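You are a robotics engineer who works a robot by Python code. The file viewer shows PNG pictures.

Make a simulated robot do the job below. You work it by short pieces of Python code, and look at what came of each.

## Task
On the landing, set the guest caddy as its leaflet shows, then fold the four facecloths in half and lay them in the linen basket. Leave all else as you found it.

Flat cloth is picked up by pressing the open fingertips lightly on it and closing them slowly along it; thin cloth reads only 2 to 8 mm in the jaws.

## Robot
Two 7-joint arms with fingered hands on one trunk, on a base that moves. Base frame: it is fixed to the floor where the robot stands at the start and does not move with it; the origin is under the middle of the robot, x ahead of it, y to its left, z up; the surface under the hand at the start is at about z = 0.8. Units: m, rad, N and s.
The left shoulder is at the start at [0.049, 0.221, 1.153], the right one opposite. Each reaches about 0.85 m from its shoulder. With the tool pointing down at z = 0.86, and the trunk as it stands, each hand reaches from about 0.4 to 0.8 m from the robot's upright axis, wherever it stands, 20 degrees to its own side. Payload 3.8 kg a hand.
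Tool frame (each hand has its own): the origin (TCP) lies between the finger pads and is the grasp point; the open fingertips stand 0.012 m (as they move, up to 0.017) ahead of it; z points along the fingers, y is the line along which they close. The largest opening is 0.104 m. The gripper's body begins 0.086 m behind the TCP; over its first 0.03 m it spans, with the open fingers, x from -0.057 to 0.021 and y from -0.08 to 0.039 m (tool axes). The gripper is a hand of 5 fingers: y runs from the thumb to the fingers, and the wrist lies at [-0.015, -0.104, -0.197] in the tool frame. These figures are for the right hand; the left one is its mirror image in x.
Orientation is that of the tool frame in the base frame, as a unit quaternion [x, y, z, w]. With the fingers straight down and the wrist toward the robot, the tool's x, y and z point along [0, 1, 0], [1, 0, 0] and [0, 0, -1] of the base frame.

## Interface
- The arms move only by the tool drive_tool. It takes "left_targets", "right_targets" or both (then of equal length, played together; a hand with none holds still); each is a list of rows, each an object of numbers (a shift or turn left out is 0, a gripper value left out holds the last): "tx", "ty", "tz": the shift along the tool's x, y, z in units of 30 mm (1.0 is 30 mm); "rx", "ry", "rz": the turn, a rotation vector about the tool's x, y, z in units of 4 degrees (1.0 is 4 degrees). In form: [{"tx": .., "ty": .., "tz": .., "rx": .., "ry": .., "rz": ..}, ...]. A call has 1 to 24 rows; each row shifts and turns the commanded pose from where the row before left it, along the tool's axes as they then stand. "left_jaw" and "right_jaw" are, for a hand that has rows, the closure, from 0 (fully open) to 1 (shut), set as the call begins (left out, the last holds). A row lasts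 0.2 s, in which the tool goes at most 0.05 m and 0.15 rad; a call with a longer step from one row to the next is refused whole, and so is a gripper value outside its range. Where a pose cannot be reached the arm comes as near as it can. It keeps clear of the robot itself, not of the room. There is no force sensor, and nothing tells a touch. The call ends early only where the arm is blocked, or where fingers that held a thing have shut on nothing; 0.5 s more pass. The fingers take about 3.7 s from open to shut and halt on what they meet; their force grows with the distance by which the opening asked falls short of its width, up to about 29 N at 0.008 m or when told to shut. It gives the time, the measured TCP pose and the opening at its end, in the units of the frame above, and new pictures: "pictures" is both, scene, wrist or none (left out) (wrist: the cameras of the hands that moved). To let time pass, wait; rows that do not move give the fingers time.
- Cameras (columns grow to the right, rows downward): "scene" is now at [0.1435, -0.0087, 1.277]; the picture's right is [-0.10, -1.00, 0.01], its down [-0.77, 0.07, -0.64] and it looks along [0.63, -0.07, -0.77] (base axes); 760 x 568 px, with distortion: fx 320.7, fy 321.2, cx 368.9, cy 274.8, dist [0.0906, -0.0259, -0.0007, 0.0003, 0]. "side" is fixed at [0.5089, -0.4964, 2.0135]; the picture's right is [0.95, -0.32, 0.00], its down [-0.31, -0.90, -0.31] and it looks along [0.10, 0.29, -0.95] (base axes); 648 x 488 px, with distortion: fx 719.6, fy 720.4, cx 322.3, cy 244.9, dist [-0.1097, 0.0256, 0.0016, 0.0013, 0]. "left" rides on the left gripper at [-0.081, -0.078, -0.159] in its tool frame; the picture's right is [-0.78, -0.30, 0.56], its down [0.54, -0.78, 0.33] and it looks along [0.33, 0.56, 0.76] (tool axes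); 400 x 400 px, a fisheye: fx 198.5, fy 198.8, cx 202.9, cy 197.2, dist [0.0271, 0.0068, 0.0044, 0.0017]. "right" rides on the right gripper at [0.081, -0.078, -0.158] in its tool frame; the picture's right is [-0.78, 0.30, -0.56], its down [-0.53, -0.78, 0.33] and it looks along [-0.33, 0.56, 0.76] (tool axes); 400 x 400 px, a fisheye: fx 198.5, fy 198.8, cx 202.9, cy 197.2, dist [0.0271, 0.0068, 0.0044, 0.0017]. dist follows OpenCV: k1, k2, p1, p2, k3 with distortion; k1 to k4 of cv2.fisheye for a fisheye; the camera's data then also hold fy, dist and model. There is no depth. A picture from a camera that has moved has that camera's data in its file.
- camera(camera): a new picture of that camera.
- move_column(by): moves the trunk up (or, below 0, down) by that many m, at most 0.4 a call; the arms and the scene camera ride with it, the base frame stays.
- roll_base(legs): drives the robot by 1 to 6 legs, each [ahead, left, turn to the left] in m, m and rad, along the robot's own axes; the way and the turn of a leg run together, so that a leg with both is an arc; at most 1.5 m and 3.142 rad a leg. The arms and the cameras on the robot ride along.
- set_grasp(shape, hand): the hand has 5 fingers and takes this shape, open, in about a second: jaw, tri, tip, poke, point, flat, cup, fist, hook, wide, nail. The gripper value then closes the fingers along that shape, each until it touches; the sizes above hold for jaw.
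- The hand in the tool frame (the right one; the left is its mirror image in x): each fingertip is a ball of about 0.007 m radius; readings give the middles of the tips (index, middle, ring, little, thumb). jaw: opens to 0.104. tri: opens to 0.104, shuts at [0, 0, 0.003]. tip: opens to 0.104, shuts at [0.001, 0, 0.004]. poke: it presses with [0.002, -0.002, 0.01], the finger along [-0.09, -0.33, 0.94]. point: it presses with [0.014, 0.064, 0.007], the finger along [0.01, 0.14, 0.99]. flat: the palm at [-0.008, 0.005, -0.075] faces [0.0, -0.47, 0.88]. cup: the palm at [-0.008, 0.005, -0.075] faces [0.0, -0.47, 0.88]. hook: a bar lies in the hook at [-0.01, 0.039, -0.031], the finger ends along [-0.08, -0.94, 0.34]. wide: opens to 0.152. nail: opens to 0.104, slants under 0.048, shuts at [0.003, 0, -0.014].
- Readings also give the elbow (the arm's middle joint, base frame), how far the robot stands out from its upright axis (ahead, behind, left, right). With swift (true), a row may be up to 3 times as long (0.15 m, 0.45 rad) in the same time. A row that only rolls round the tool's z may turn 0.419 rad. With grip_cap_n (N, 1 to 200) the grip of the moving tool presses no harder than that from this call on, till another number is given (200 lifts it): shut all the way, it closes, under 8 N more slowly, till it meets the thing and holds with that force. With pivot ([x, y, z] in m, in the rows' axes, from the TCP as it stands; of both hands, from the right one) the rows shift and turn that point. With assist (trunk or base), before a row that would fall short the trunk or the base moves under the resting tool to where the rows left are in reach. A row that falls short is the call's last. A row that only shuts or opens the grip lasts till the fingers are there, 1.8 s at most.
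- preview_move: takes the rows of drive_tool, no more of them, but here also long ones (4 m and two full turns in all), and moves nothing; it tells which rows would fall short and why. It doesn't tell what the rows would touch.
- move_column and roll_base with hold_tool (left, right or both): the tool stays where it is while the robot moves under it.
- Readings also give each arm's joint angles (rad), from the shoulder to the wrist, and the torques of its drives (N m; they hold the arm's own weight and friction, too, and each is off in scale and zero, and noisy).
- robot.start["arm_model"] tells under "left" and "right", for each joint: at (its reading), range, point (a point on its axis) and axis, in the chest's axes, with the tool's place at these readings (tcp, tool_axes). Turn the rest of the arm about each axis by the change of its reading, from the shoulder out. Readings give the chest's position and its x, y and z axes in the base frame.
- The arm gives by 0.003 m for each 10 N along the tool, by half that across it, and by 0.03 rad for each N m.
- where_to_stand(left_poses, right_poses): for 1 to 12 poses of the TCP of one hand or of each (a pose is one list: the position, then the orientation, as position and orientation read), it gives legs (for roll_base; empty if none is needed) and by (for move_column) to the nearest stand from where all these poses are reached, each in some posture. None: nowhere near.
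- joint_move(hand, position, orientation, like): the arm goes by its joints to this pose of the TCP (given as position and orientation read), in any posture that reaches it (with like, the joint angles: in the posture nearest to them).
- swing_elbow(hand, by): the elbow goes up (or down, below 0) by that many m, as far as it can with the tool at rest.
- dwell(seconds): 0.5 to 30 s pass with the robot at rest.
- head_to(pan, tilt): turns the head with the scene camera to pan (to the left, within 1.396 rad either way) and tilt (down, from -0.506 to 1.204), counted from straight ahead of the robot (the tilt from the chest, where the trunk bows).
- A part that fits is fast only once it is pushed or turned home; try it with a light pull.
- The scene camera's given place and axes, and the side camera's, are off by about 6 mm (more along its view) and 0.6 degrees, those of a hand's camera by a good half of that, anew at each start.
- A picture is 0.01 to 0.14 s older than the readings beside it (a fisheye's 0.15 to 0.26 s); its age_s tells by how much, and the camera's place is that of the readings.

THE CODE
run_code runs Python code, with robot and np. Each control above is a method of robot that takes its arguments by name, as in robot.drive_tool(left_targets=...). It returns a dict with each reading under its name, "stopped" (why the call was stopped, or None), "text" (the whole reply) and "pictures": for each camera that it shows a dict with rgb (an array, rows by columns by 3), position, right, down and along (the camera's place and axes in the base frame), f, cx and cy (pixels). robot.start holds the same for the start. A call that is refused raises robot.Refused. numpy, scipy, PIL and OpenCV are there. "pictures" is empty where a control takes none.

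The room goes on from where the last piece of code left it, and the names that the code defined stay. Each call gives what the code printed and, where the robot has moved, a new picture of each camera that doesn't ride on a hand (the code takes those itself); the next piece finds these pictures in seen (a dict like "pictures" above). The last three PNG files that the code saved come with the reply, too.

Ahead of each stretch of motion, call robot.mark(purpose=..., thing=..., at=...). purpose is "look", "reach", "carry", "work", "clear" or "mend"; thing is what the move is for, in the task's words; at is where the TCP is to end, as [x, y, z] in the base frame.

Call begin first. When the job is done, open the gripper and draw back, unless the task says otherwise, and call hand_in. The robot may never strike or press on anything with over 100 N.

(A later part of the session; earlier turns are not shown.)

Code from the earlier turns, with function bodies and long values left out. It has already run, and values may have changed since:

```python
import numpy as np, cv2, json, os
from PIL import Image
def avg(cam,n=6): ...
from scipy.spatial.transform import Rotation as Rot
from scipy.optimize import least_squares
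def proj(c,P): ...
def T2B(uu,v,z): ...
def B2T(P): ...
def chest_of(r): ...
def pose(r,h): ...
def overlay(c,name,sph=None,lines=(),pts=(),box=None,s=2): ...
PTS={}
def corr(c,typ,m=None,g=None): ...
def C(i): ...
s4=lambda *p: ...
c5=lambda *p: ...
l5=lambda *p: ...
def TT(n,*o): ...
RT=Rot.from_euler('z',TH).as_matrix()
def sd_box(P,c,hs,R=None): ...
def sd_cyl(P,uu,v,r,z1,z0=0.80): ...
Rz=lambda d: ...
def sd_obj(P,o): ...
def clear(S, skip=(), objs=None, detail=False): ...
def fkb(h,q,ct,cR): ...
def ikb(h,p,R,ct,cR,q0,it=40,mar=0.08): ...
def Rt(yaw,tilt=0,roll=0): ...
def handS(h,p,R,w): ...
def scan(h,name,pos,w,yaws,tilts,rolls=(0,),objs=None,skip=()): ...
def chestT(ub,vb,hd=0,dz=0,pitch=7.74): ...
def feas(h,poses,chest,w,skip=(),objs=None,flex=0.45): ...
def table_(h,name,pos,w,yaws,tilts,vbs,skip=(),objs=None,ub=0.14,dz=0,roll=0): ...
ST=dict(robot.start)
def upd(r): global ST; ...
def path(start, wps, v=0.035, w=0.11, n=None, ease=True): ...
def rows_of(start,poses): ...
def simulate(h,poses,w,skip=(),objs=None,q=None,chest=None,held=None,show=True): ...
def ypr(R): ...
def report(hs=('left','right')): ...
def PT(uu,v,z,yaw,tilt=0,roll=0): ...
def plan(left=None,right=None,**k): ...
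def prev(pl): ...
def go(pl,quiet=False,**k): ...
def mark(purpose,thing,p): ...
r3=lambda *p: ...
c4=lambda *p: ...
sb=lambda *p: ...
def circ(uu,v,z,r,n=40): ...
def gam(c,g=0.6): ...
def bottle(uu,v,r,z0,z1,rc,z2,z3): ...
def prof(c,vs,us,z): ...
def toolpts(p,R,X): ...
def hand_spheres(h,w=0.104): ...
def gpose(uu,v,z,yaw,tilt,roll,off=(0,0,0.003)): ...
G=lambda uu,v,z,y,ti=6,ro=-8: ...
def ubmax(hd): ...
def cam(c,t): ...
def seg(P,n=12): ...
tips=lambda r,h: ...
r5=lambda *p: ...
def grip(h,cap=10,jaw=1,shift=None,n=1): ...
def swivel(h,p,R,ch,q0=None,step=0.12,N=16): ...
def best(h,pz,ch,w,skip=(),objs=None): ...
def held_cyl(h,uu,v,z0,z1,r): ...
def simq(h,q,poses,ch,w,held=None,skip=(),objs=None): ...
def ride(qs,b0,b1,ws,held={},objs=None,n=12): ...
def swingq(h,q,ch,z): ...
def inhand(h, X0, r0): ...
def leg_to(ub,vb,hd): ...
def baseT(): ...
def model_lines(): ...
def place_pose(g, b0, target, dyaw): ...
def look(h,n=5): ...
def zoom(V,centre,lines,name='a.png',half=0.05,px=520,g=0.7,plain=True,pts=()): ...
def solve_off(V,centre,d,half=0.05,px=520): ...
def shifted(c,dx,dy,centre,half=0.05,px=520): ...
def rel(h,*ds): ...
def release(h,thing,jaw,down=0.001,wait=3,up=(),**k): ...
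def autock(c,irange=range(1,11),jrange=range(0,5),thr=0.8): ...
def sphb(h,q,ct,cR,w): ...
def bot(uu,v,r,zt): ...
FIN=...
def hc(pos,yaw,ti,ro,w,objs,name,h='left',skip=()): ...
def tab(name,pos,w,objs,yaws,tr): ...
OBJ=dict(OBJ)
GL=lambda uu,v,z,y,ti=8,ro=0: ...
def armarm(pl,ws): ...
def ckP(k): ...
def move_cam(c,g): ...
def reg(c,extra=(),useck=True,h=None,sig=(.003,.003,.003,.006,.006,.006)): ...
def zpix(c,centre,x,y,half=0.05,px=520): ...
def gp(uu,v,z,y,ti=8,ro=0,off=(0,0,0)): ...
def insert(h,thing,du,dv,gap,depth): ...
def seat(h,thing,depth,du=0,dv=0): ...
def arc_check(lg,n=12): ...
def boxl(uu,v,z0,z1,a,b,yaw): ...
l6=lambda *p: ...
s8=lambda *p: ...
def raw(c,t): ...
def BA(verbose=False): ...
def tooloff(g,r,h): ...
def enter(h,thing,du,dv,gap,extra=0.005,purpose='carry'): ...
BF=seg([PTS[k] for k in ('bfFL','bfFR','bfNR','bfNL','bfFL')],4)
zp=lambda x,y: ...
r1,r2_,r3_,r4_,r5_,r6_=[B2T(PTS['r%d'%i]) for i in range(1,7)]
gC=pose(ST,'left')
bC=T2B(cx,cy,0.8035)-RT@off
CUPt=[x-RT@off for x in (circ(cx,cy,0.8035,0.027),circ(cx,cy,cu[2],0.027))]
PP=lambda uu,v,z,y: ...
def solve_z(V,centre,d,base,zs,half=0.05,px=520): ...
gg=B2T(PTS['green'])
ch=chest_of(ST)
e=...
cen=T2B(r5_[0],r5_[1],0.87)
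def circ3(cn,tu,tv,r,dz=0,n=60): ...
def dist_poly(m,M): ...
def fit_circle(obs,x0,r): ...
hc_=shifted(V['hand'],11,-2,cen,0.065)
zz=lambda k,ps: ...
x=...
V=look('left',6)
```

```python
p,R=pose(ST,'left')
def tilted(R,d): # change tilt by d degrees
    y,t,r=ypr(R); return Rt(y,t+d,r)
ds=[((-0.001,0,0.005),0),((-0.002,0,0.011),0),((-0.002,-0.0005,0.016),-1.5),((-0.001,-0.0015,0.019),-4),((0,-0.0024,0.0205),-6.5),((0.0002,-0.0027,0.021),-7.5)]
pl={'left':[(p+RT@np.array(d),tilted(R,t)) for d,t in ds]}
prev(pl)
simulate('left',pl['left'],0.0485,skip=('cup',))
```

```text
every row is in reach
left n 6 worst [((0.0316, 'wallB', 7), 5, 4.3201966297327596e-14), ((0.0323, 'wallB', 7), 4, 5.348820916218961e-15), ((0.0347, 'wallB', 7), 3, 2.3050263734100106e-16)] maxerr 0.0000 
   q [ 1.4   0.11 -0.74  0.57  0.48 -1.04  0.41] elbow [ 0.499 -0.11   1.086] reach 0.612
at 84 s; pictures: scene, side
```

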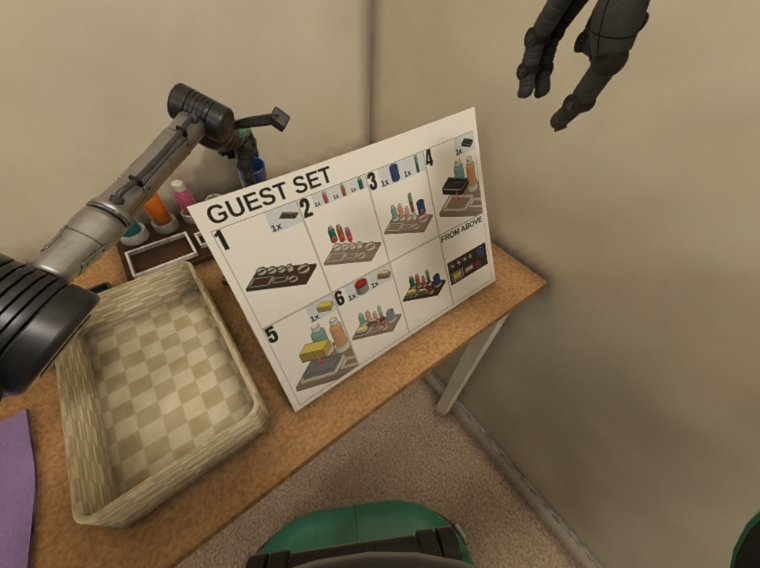

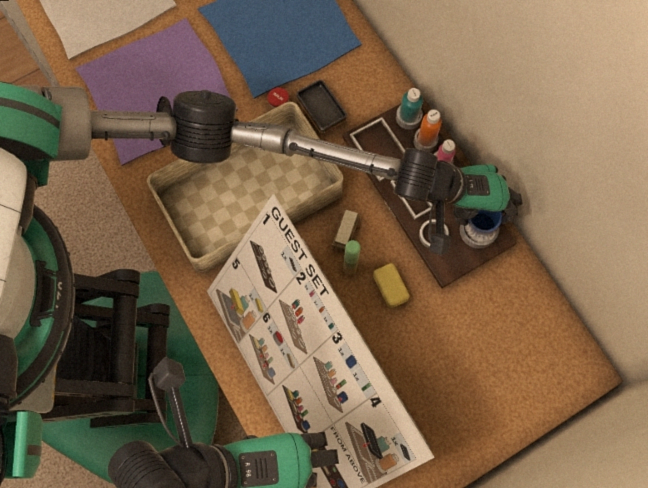

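```python
for dt in (-5,-6,-7.5):
    L=pl['left'][:2]+[(p+RT@np.array((0,-0.0027,0.021)),tilted(R,dt))]+[(p+RT@np.array((0,-0.0027,0.021-k)),tilted(R,dt)) for k in (0.01,0.02,0.03)]
    print(dt); prev({'left':L}); simulate('left',L,0.0485,skip=('cup',))
```

```text
-5
every row is in reach
left n 6 worst [((0.0284, 'ring_cup', 19), 5, 4.646287088899771e-16), ((0.0332, 'wallB', 7), 2, 4.868648032353062e-16), ((0.0332, 'wallB', 7), 3, 2.6193873032618137e-16)] maxerr 0.0000 
   q [ 1.32  0.14 -0.76  0.64  0.44 -0.97  0.46] elbow [ 0.496 -0.1    1.063] reach 0.608
-6
every row is in reach
left n 6 worst [((0.029, 'ring_cup', 19), 5, 3.643038535362806e-15), ((0.0326, 'wallB', 7), 2, 5.891693743001191e-15), ((0.0326, 'wallB', 7), 3, 8.342541036827572e-16)] maxerr 0.0000 
   q [ 1.34  0.12 -0.76  0.59  0.46 -0.97  0.44] elbow [ 0.496 -0.105  1.068] reach 0.611
-7.5
every row is in reach
left n 6 worst [((0.0298, 'ring_cup', 19), 5, 5.61620684169452e-13), ((0.0318, 'wallB', 7), 2, 4.185932683866494e-13), ((0.0318, 'wallB', 7), 3, 2.900317801381605e-14)] maxerr 0.0000 
   q [ 1.37  0.09 -0.76  0.51  0.48 -0.97  0.41] elbow [ 0.494 -0.114  1.078] reach 0.615
at 84 s; pictures: scene, side
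```

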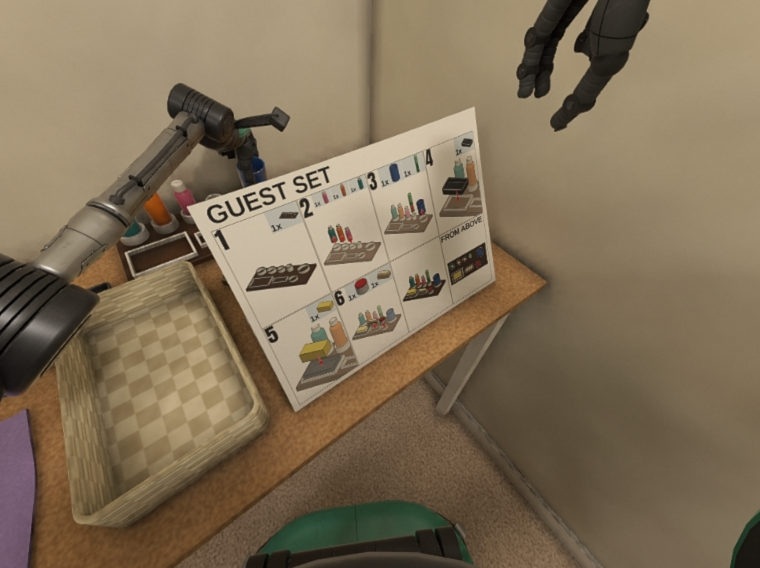

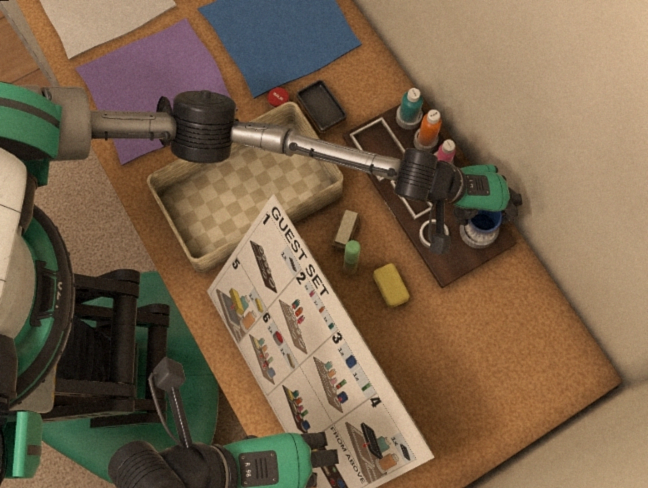

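```python
mark('mend','blue cup',pl['left'][-1][0]); go(pl)
print(ST['left_fingertips'])
V=look('left',6)
cc=T2B(0.8449,-0.3875,0.87)
zoom(V,cc,[circ3((0.8449,-0.3875,0.8358),0,0,0.029)],half=0.075,px=560)
```

```text
left uvz [ 0.843  -0.3902  0.9033] yaw,tilt,roll [-24.9   2.6  -0. ] w 0.0479 q [1.395, 0.11, -0.737, 0.56, 0.473, -1.03, 0.408] elbow [ 0.5   -0.11   1.084]
stopped None t 86.0 base [0.1257, -0.1245, -0.297] chest [0.1335, -0.1265, 1.1573] [0.9466, -0.2925, -0.1354]
[[-0.0089, 0.0306, 0.0038], [0.0081, 0.0297, 0.0039], [0.0246, -0.0056, -0.0654], [0.037, -0.0063, -0.071], [0.0011, -0.0327, 0.003]]
at 86 s; pictures: scene, side, a.png
```

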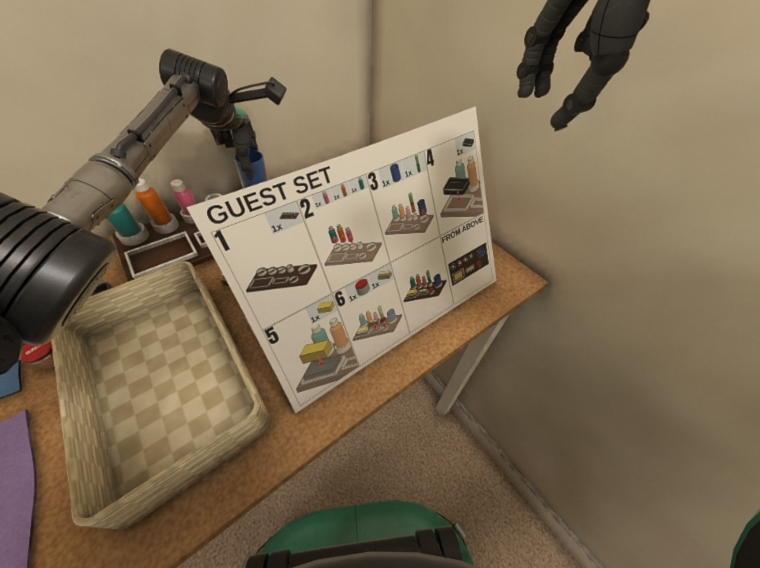

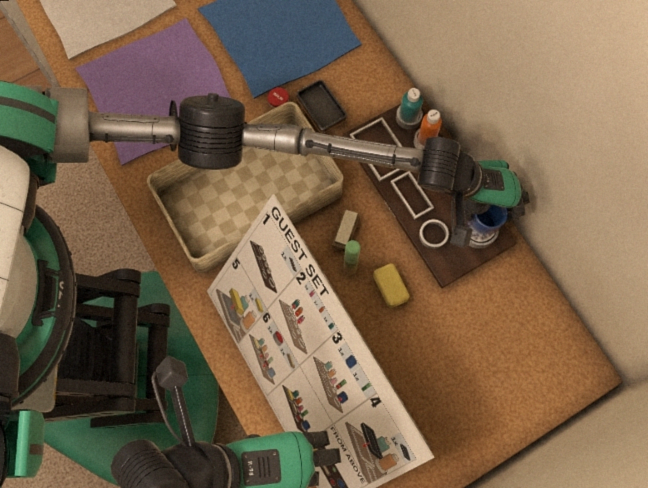

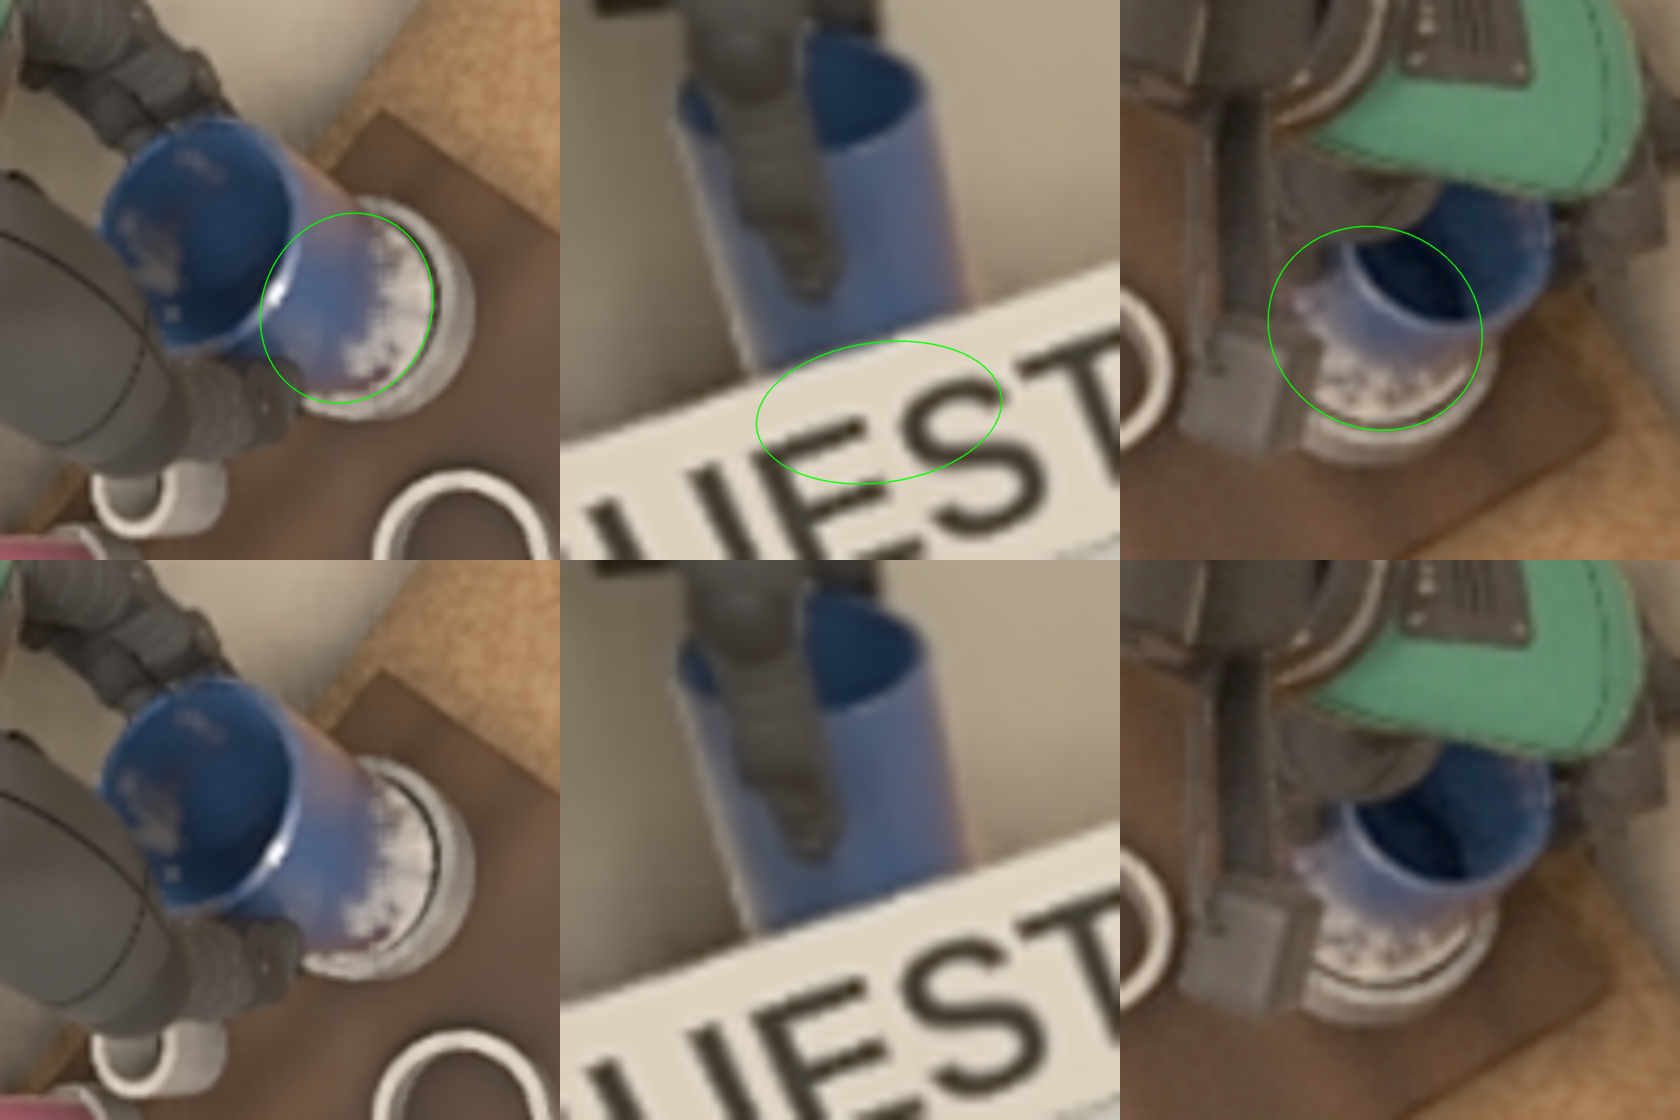

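```python
Z=lambda k,L:[zpix(V[k],cc,x,y,0.075,560) for x,y in L]
top=[(V['hand'],Z('hand',[(102,225),(125,165),(165,130),(215,117),(260,130),(290,165),(303,215),(295,275),(265,320),(215,348),(170,350)])),
     (V['scene'],Z('scene',[(680,105),(928,88),(905,130),(860,150),(835,155),(850,33),(890,48),(920,72)])),
     (V['side'],Z('side',[(1340,250),(1355,285),(1400,318),(1450,330),(1500,320),(1535,295),(1552,250),(1545,210)]))]
x=fit_circle(top,[0.845,-0.388,0.922,0,0],0.0275)
foot=circ3(x[:3],x[3],x[4],0.0275,dz=-0.077); print(B2T(foot[:-1].mean(0))-np.array((0.8449,-0.3875,0.8358)))
zoom(V,T2B(0.8449,-0.3875,0.84),[circ3((0.8449,-0.3875,0.8358),0,0,0.029),foot,circ3(x[:3],x[3],x[4],0.0275)],half=0.048,px=620)
```

```text
fit [ 0.8425 -0.3913  0.9175 -1.1791 -0.4166] rms 0.80
[-0.0008 -0.0032  0.0047]
at 86 s; pictures: a.png
```

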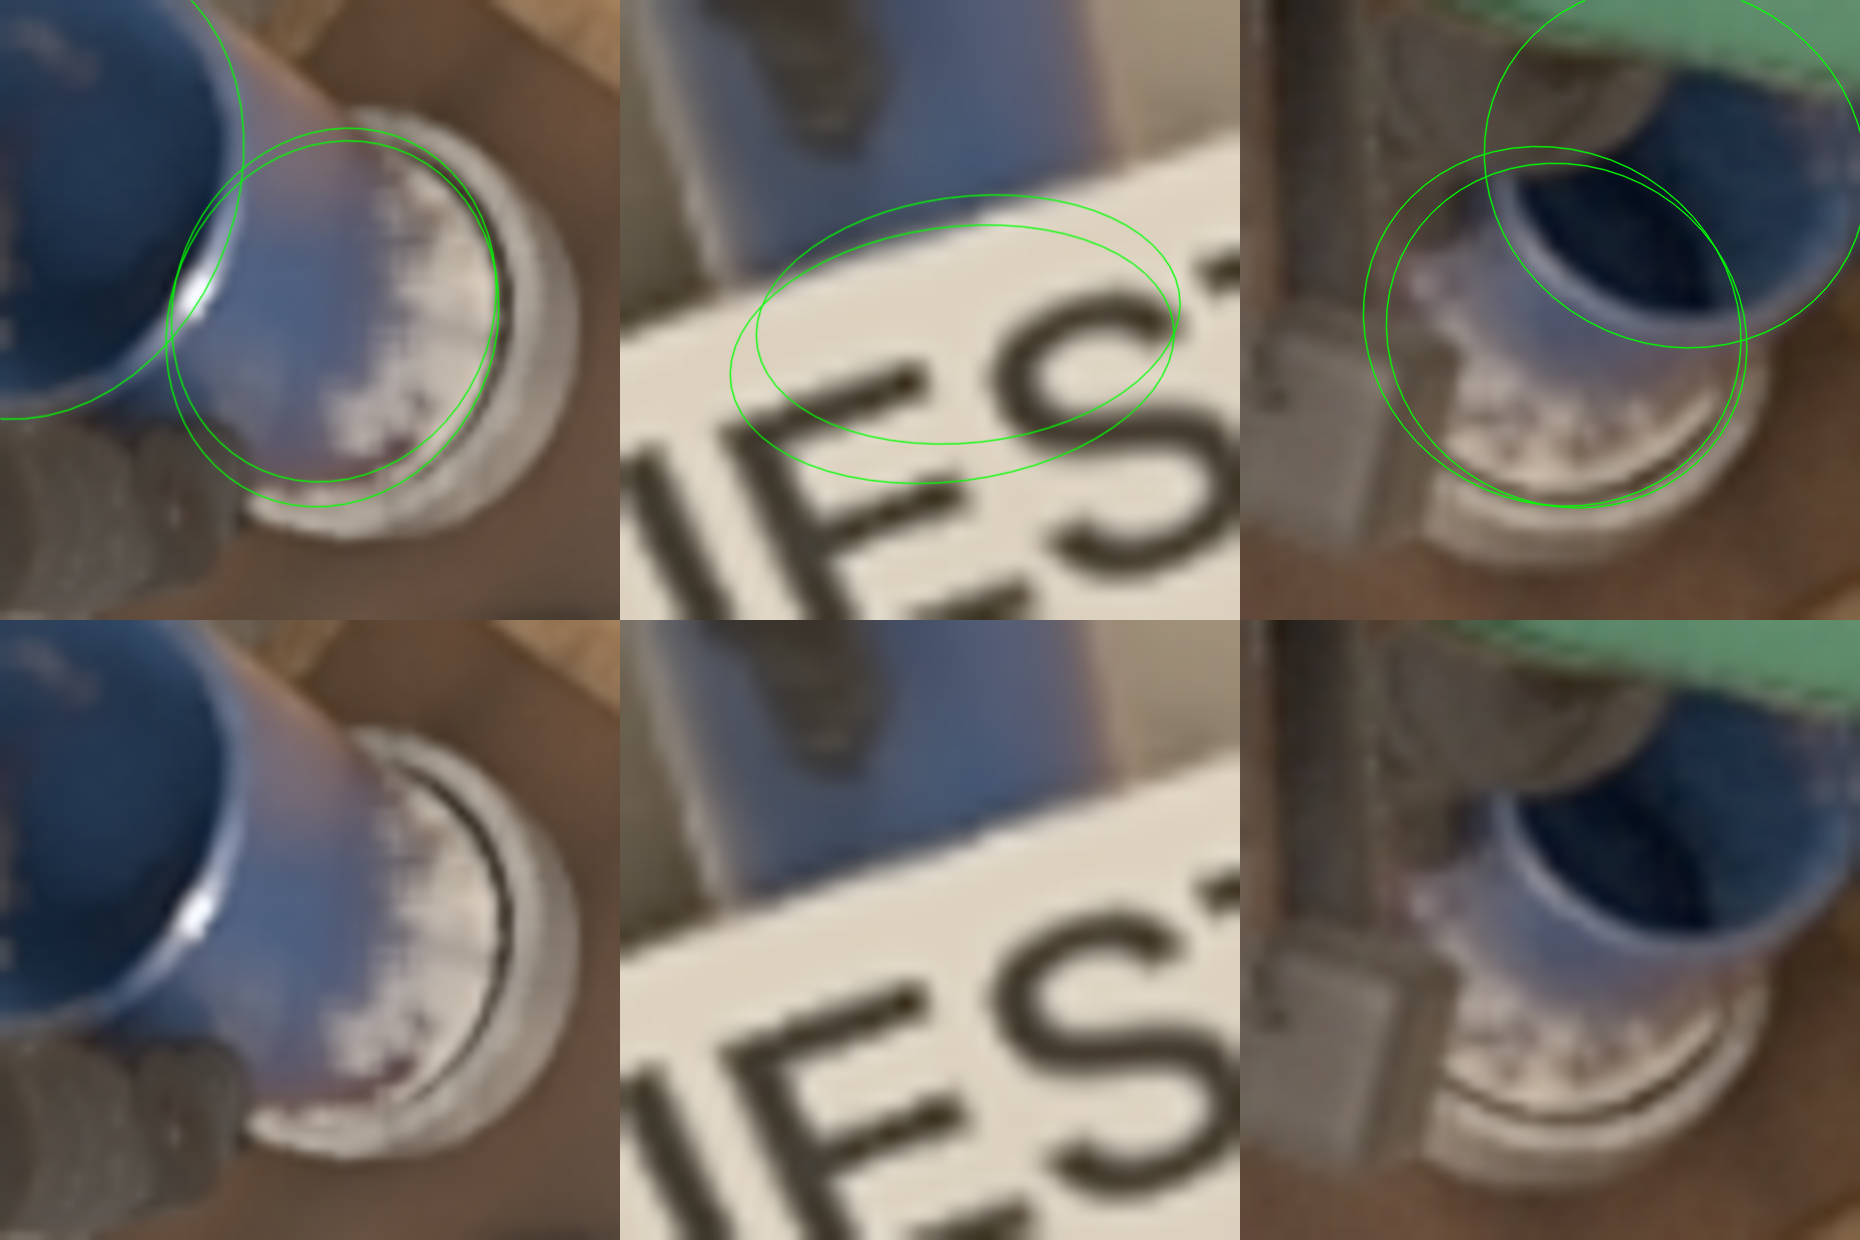

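```python
Vh=cam(avg('left',12),'left'); V['hand']=Vh
c0=T2B(0.8449,-0.3875,0.862)
im=overlay(gam(Vh,0.7),None,box=(lambda m,hw:(int(round(m[0]))-hw,int(round(m[1]))-hw,int(round(m[0]))+hw,int(round(m[1]))+hw))(proj(Vh,c0),50),s=12)
m=proj(Vh,c0); bx=(int(round(m[0]))-50,int(round(m[1]))-50); print(bx)
for k in range(0,1200,100):
    cv2.line(im,(k,0),(k,8),(0,255,255),1); cv2.line(im,(0,k),(8,k),(0,255,255),1)
Image.fromarray(im).save('a.png')
```

```text
(173, 191)
at 86 s; pictures: a.png
```

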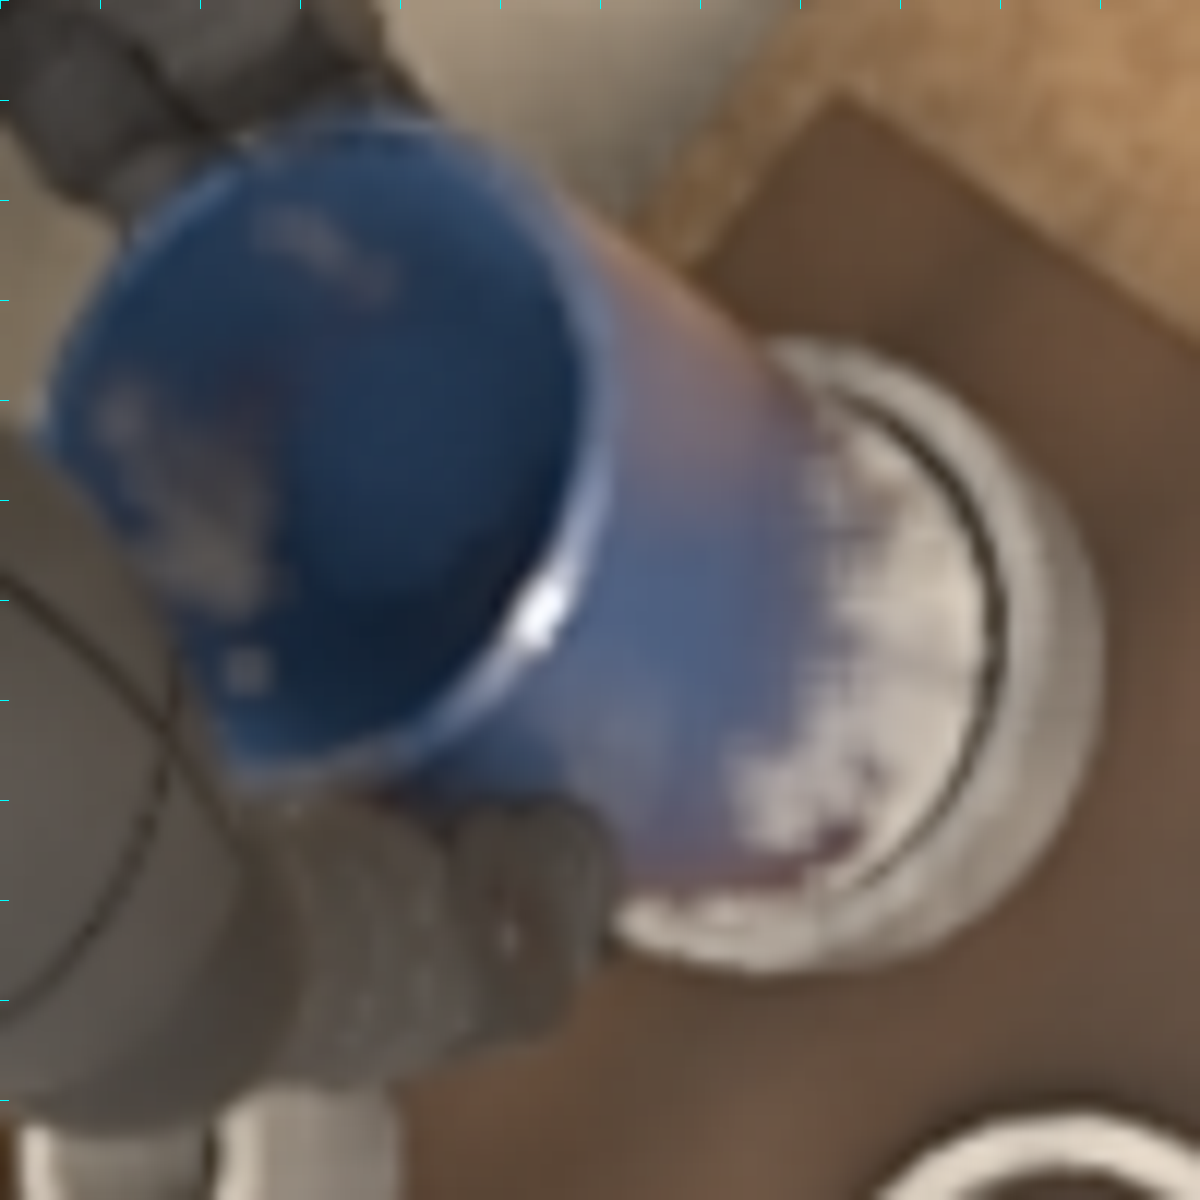

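```python
PX=lambda L:[((x+.5)/12-.5+bx[0],(y+.5)/12-.5+bx[1]) for x,y in L]
rt=PX([(770,338),(830,340),(890,357),(950,400),(1000,452),(620,935),(680,960),(760,975)])
rb=PX([(1060,500),(1095,580),(1106,660),(1092,760),(1050,850),(980,920),(900,963)])
ri=PX([(850,382),(910,420),(960,480),(995,560),(1008,630),(1000,710),(970,790),(920,860),(870,888)])
cf=PX([(840,402),(890,432),(935,480),(970,555),(985,630),(980,700),(955,780),(910,848),(865,882)])
ct=PX([(45,415),(75,330),(130,245),(230,160),(330,112),(420,112),(500,160),(570,240),(608,330),(617,440),(603,530),(560,635),(490,715),(410,765),(320,788),(240,785)])
cs=PX([(600,222),(700,295),(760,342)])
D=lambda ps,P:[dist_poly(np.array(p),proj(Vh,P)) for p in ps]
f=lambda x:np.array(D(rt,circ3((x[0],x[1],0.8358),0,0,x[2]))+D(rb,circ3((x[0],x[1],0.8185),0,0,x[2]))+D(ri,circ3((x[0],x[1],0.8358),0,0,x[3])))
s=least_squares(f,[0.8449,-0.3875,0.033,0.029],x_scale=1e-3); rg=s.x; print('ring',rg,np.sqrt((s.fun**2).mean()))
def hull(P): 
    q=proj(Vh,P).astype(np.float32); h=cv2.convexHull(q)[:,0]; return np.vstack([h,h[:1]])
for ztop in (0.9165,0.9185,0.9205):
    def f(x):
        a=circ3((x[0],x[1],ztop),x[2],x[3],x[4]); b=circ3((x[0],x[1],ztop),x[2],x[3],x[4],dz=-0.077)
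        return np.array(D(ct,a)+D(cf,b)+[dist_poly(np.array(p),hull(np.vstack([a,b]))) for p in cs])
    s=least_squares(f,[0.8425,-0.3913,-1,0,0.027],x_scale=[1e-3,1e-3,1,1,1e-3]); x=s.x
    b=B2T(circ3((x[0],x[1],ztop),x[2],x[3],x[4],dz=-0.077)[:-1].mean(0)); print(ztop,x,'foot-ring',((b-np.array([rg[0],rg[1],0.8358]))*1000).round(1),np.sqrt((s.fun**2).mean()))
```

```text
ring [ 0.8431 -0.389   0.034   0.0296] 0.33969333072059554
0.9165 [ 0.8428 -0.3909  0.4638 -2.113   0.0282] foot-ring [-0.9  1.   3.8] 0.6273823624200202
0.9185 [ 0.8412 -0.3914  0.1481 -2.1024  0.0278] foot-ring [-2.1  0.5  5.8] 0.6099299248041418
0.9205 [ 0.8396 -0.3919 -0.1665 -2.1171  0.0273] foot-ring [-3.3 -0.1  7.8] 0.5948339477905756
at 86 s; pictures: none, as the robot has not moved
```

```python
q0=np.array(ST['left_joint torques']); print(q0)
e=enter('left','blue cup',0.0014,-0.0002,0.0055,0.005,purpose='mend')
V=look('left',6)
zoom(V,cc,[circ3((0.8449,-0.3875,0.8358),0,0,0.029)],half=0.07,px=600,plain=False)
zoom(V,cc,[],half=0.07,px=600,plain=False)
```

```text
[19.32  0.11  2.02  5.54 -0.28  0.91  0.16]
left uvz [ 0.8452 -0.3901  0.8926] yaw,tilt,roll [-24.9   2.8   0.1] w 0.0479 q [1.395, 0.098, -0.737, 0.517, 0.471, -0.995, 0.401] elbow [ 0.498 -0.114  1.083]
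stopped None t 87.4 base [0.1257, -0.1245, -0.297] chest [0.1336, -0.1265, 1.1573] [0.9466, -0.2925, -0.1354]
err mm [ 0.8  0.3 -0.2] [[-0.0096, 0.0322, 0.0037], [0.0093, 0.0313, 0.0038], [0.0246, -0.0056, -0.0654], [0.037, -0.0063, -0.071], [-0.0006, -0.0327, 0.0027]] [19.37, 0.33, 2.08, 5.15, -0.24, 0.78, 0.14]
at 87 s; pictures: scene, side, a.png
```

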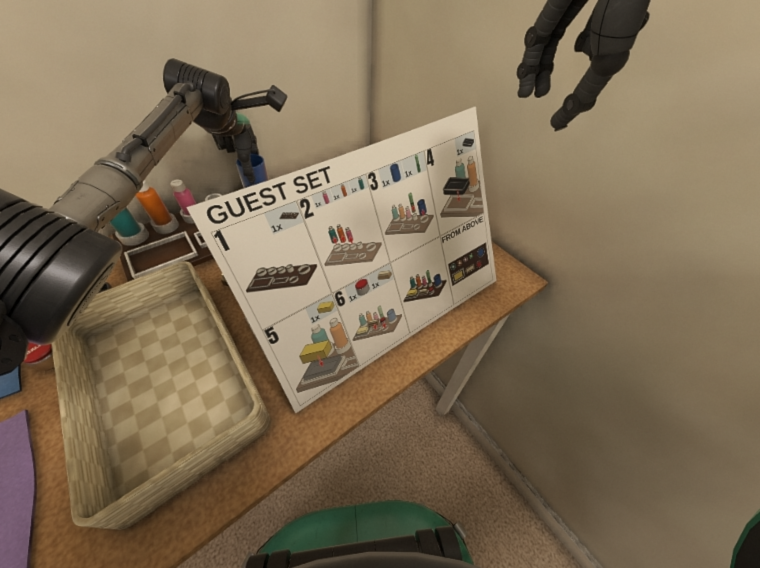

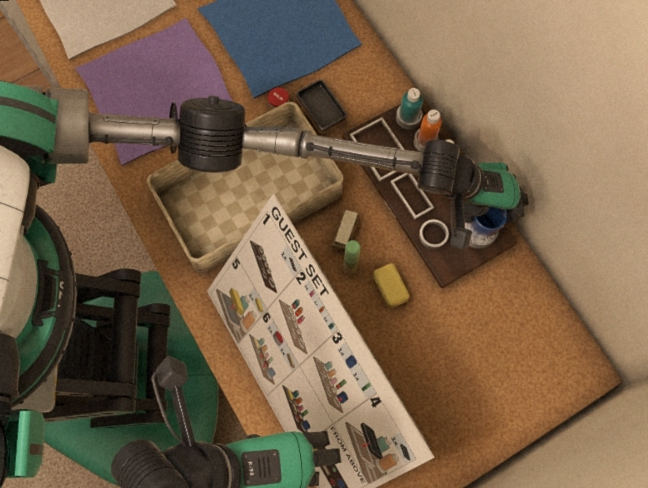

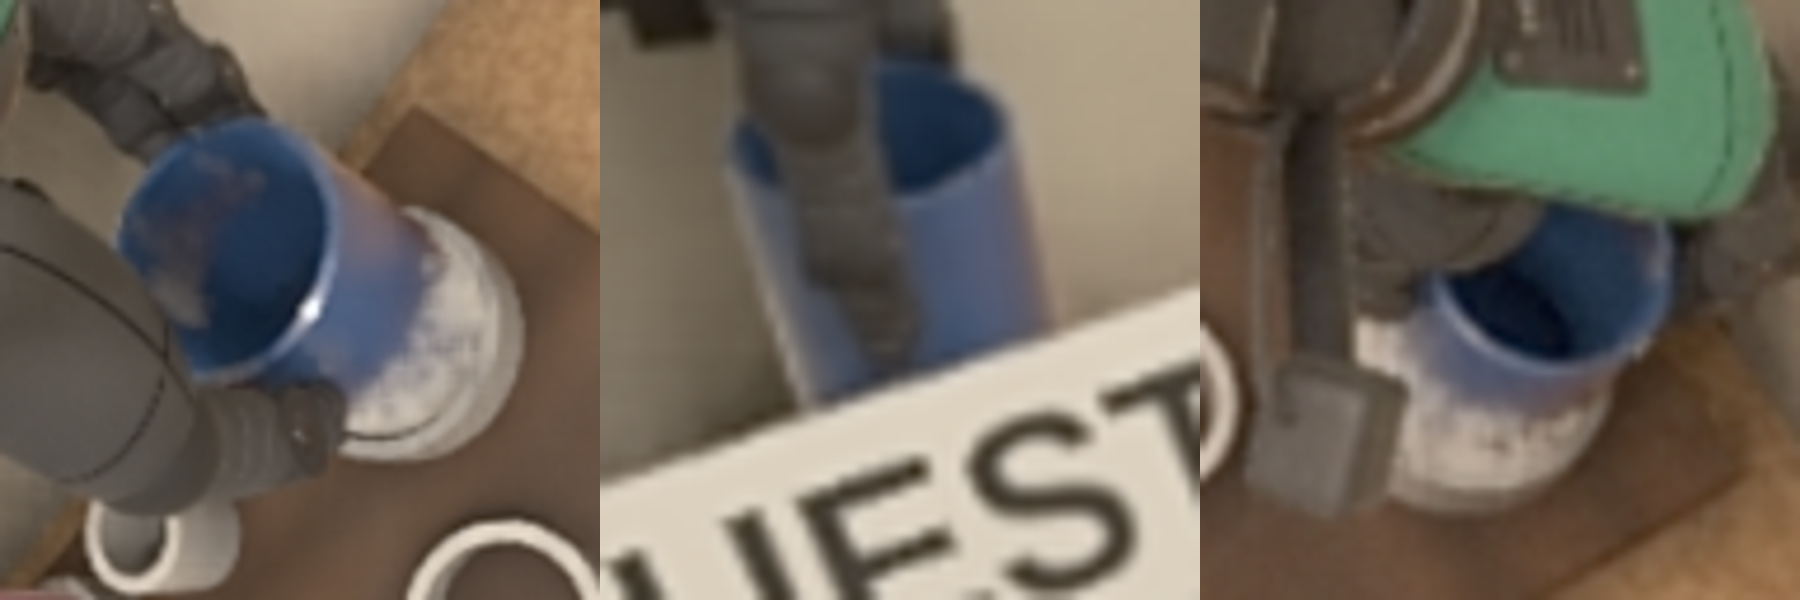

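```python
Vh_old=Vh; Vh=cam(avg('left',12),'left')
im=overlay(gam(Vh,0.7),None,box=(bx[0],bx[1],bx[0]+100,bx[1]+100),s=12)
for k in range(0,1200,100):
    cv2.line(im,(k,0),(k,8),(0,255,255),1); cv2.line(im,(0,k),(8,k),(0,255,255),1)
Image.fromarray(im).save('a.png')
```

```text
at 87 s; pictures: a.png
```

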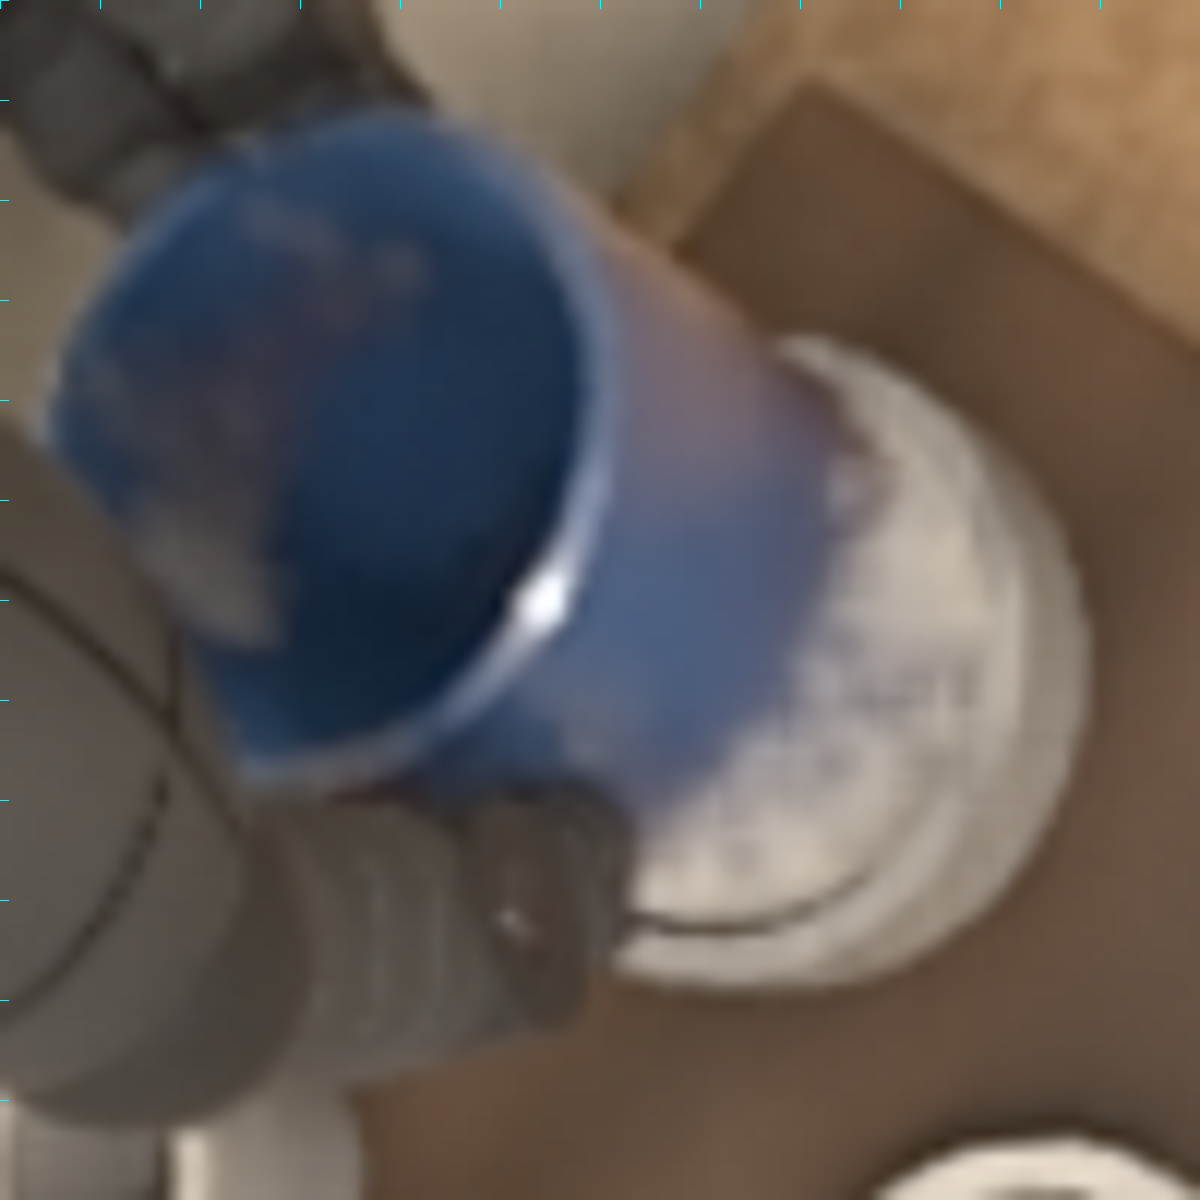

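```python
pl={'left':rel('left',(0.0018,0.0006,0),(0.002,0.0007,-0.0015),(0.002,0.0007,-0.004),(0.002,0.0007,-0.006))}
mark('mend','blue cup',pl['left'][-1][0]); go(pl); print((B2T(pose(ST,'left')[0]-pl['left'][-1][0])*1000).round(1),ST['left_joint torques'])
Vh=cam(avg('left',12),'left')
im=overlay(gam(Vh,0.7),None,box=(bx[0],bx[1],bx[0]+100,bx[1]+100),s=12)
Image.fromarray(im).save('a.png')
```

```text
left uvz [ 0.8469 -0.3904  0.8862] yaw,tilt,roll [-24.9   2.6   0.1] w 0.0479 q [1.403, 0.08, -0.735, 0.466, 0.473, -0.963, 0.387] elbow [ 0.497 -0.119  1.086]
stopped None t 88.6 base [0.1257, -0.1245, -0.297] chest [0.1335, -0.1265, 1.1573] [0.9466, -0.2925, -0.1354]
[-0.2 -1.  -0.4] [19.41, -0.09, 1.67, 5.35, -0.32, 0.88, 0.14]
at 89 s; pictures: scene, side, a.png
```

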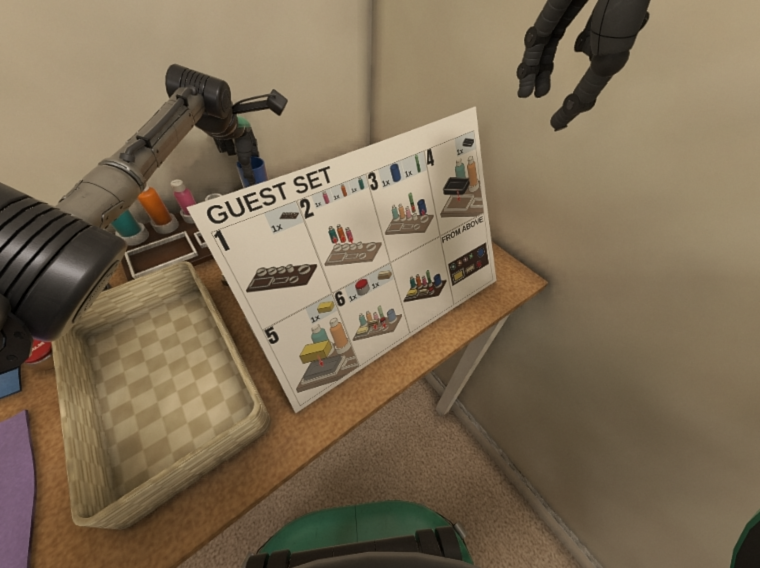

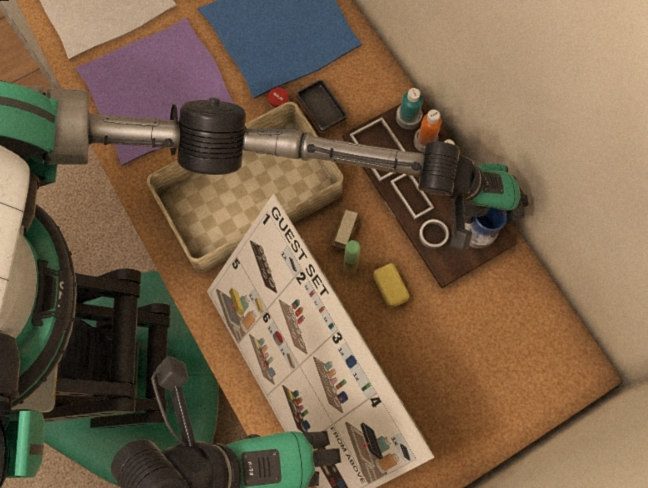

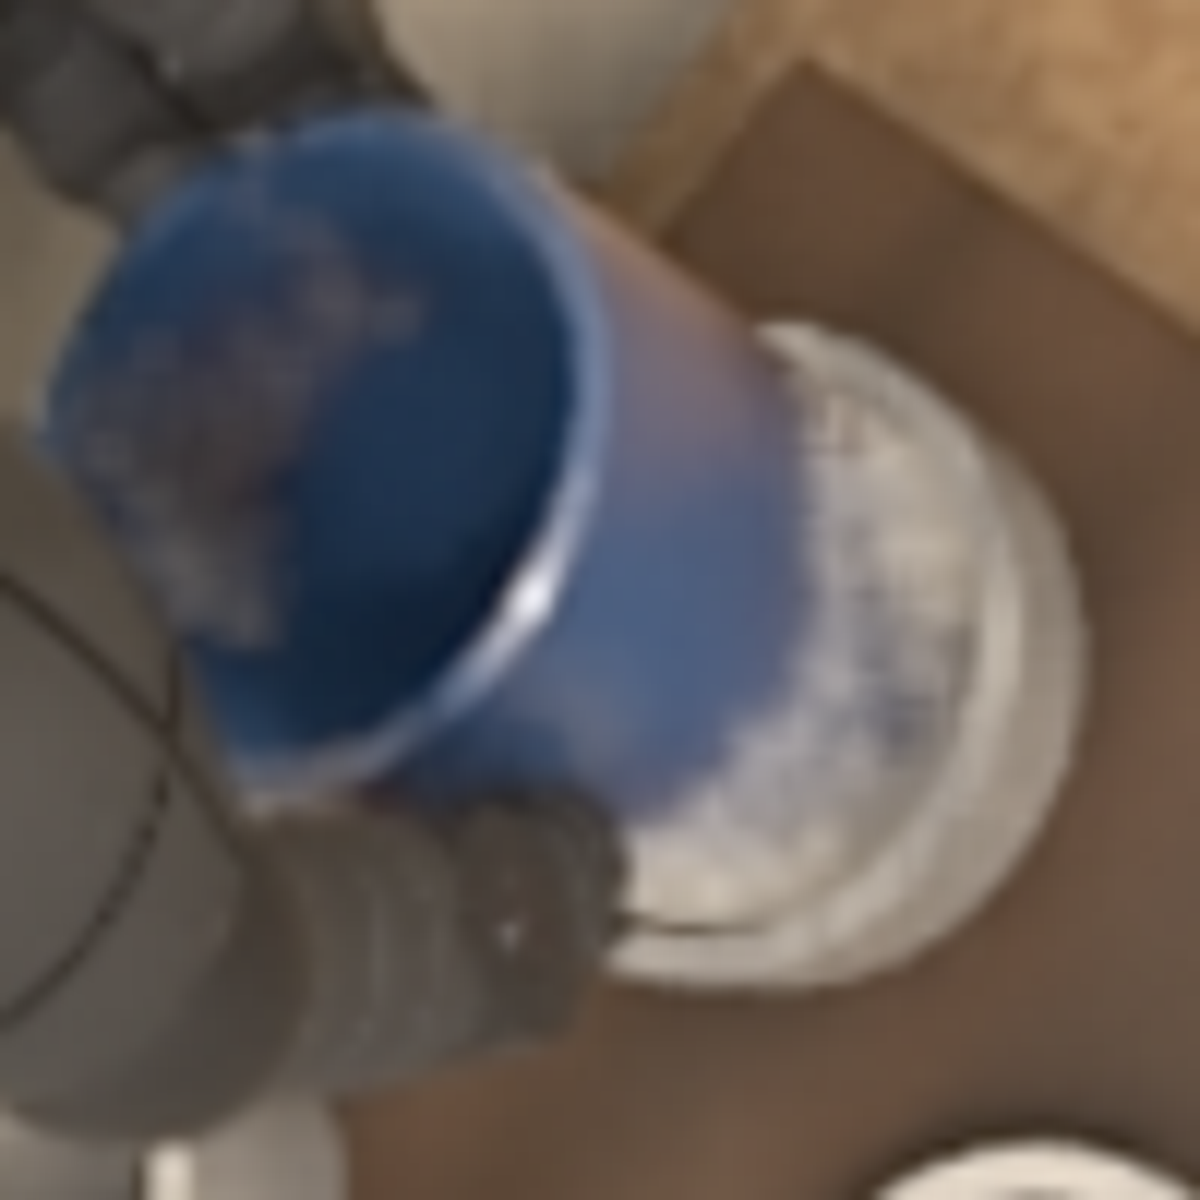

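```python
e=seat('left','blue cup',0.0085,0,0.0006)
V=look('left',5)
zoom(V,cc,[circ3((0.8449,-0.3875,0.8185+0.077),0,0,0.0275)],half=0.07,px=600,plain=False)
```

```text
left uvz [ 0.847  -0.3897  0.8808] yaw,tilt,roll [-24.9   2.9  -0. ] w 0.0479 q [1.4, 0.075, -0.733, 0.45, 0.471, -0.944, 0.386] elbow [ 0.496 -0.12   1.085]
stopped None t 89.3 base [0.1256, -0.1245, -0.297] chest [0.1323, -0.126, 1.1575] [0.9468, -0.2925, -0.1342]
err mm [0.  0.  3.1] [15.98, 0.17, 1.08, 4.15, -0.16, 0.54, 0.16]
at 89 s; pictures: scene, side, a.png
```

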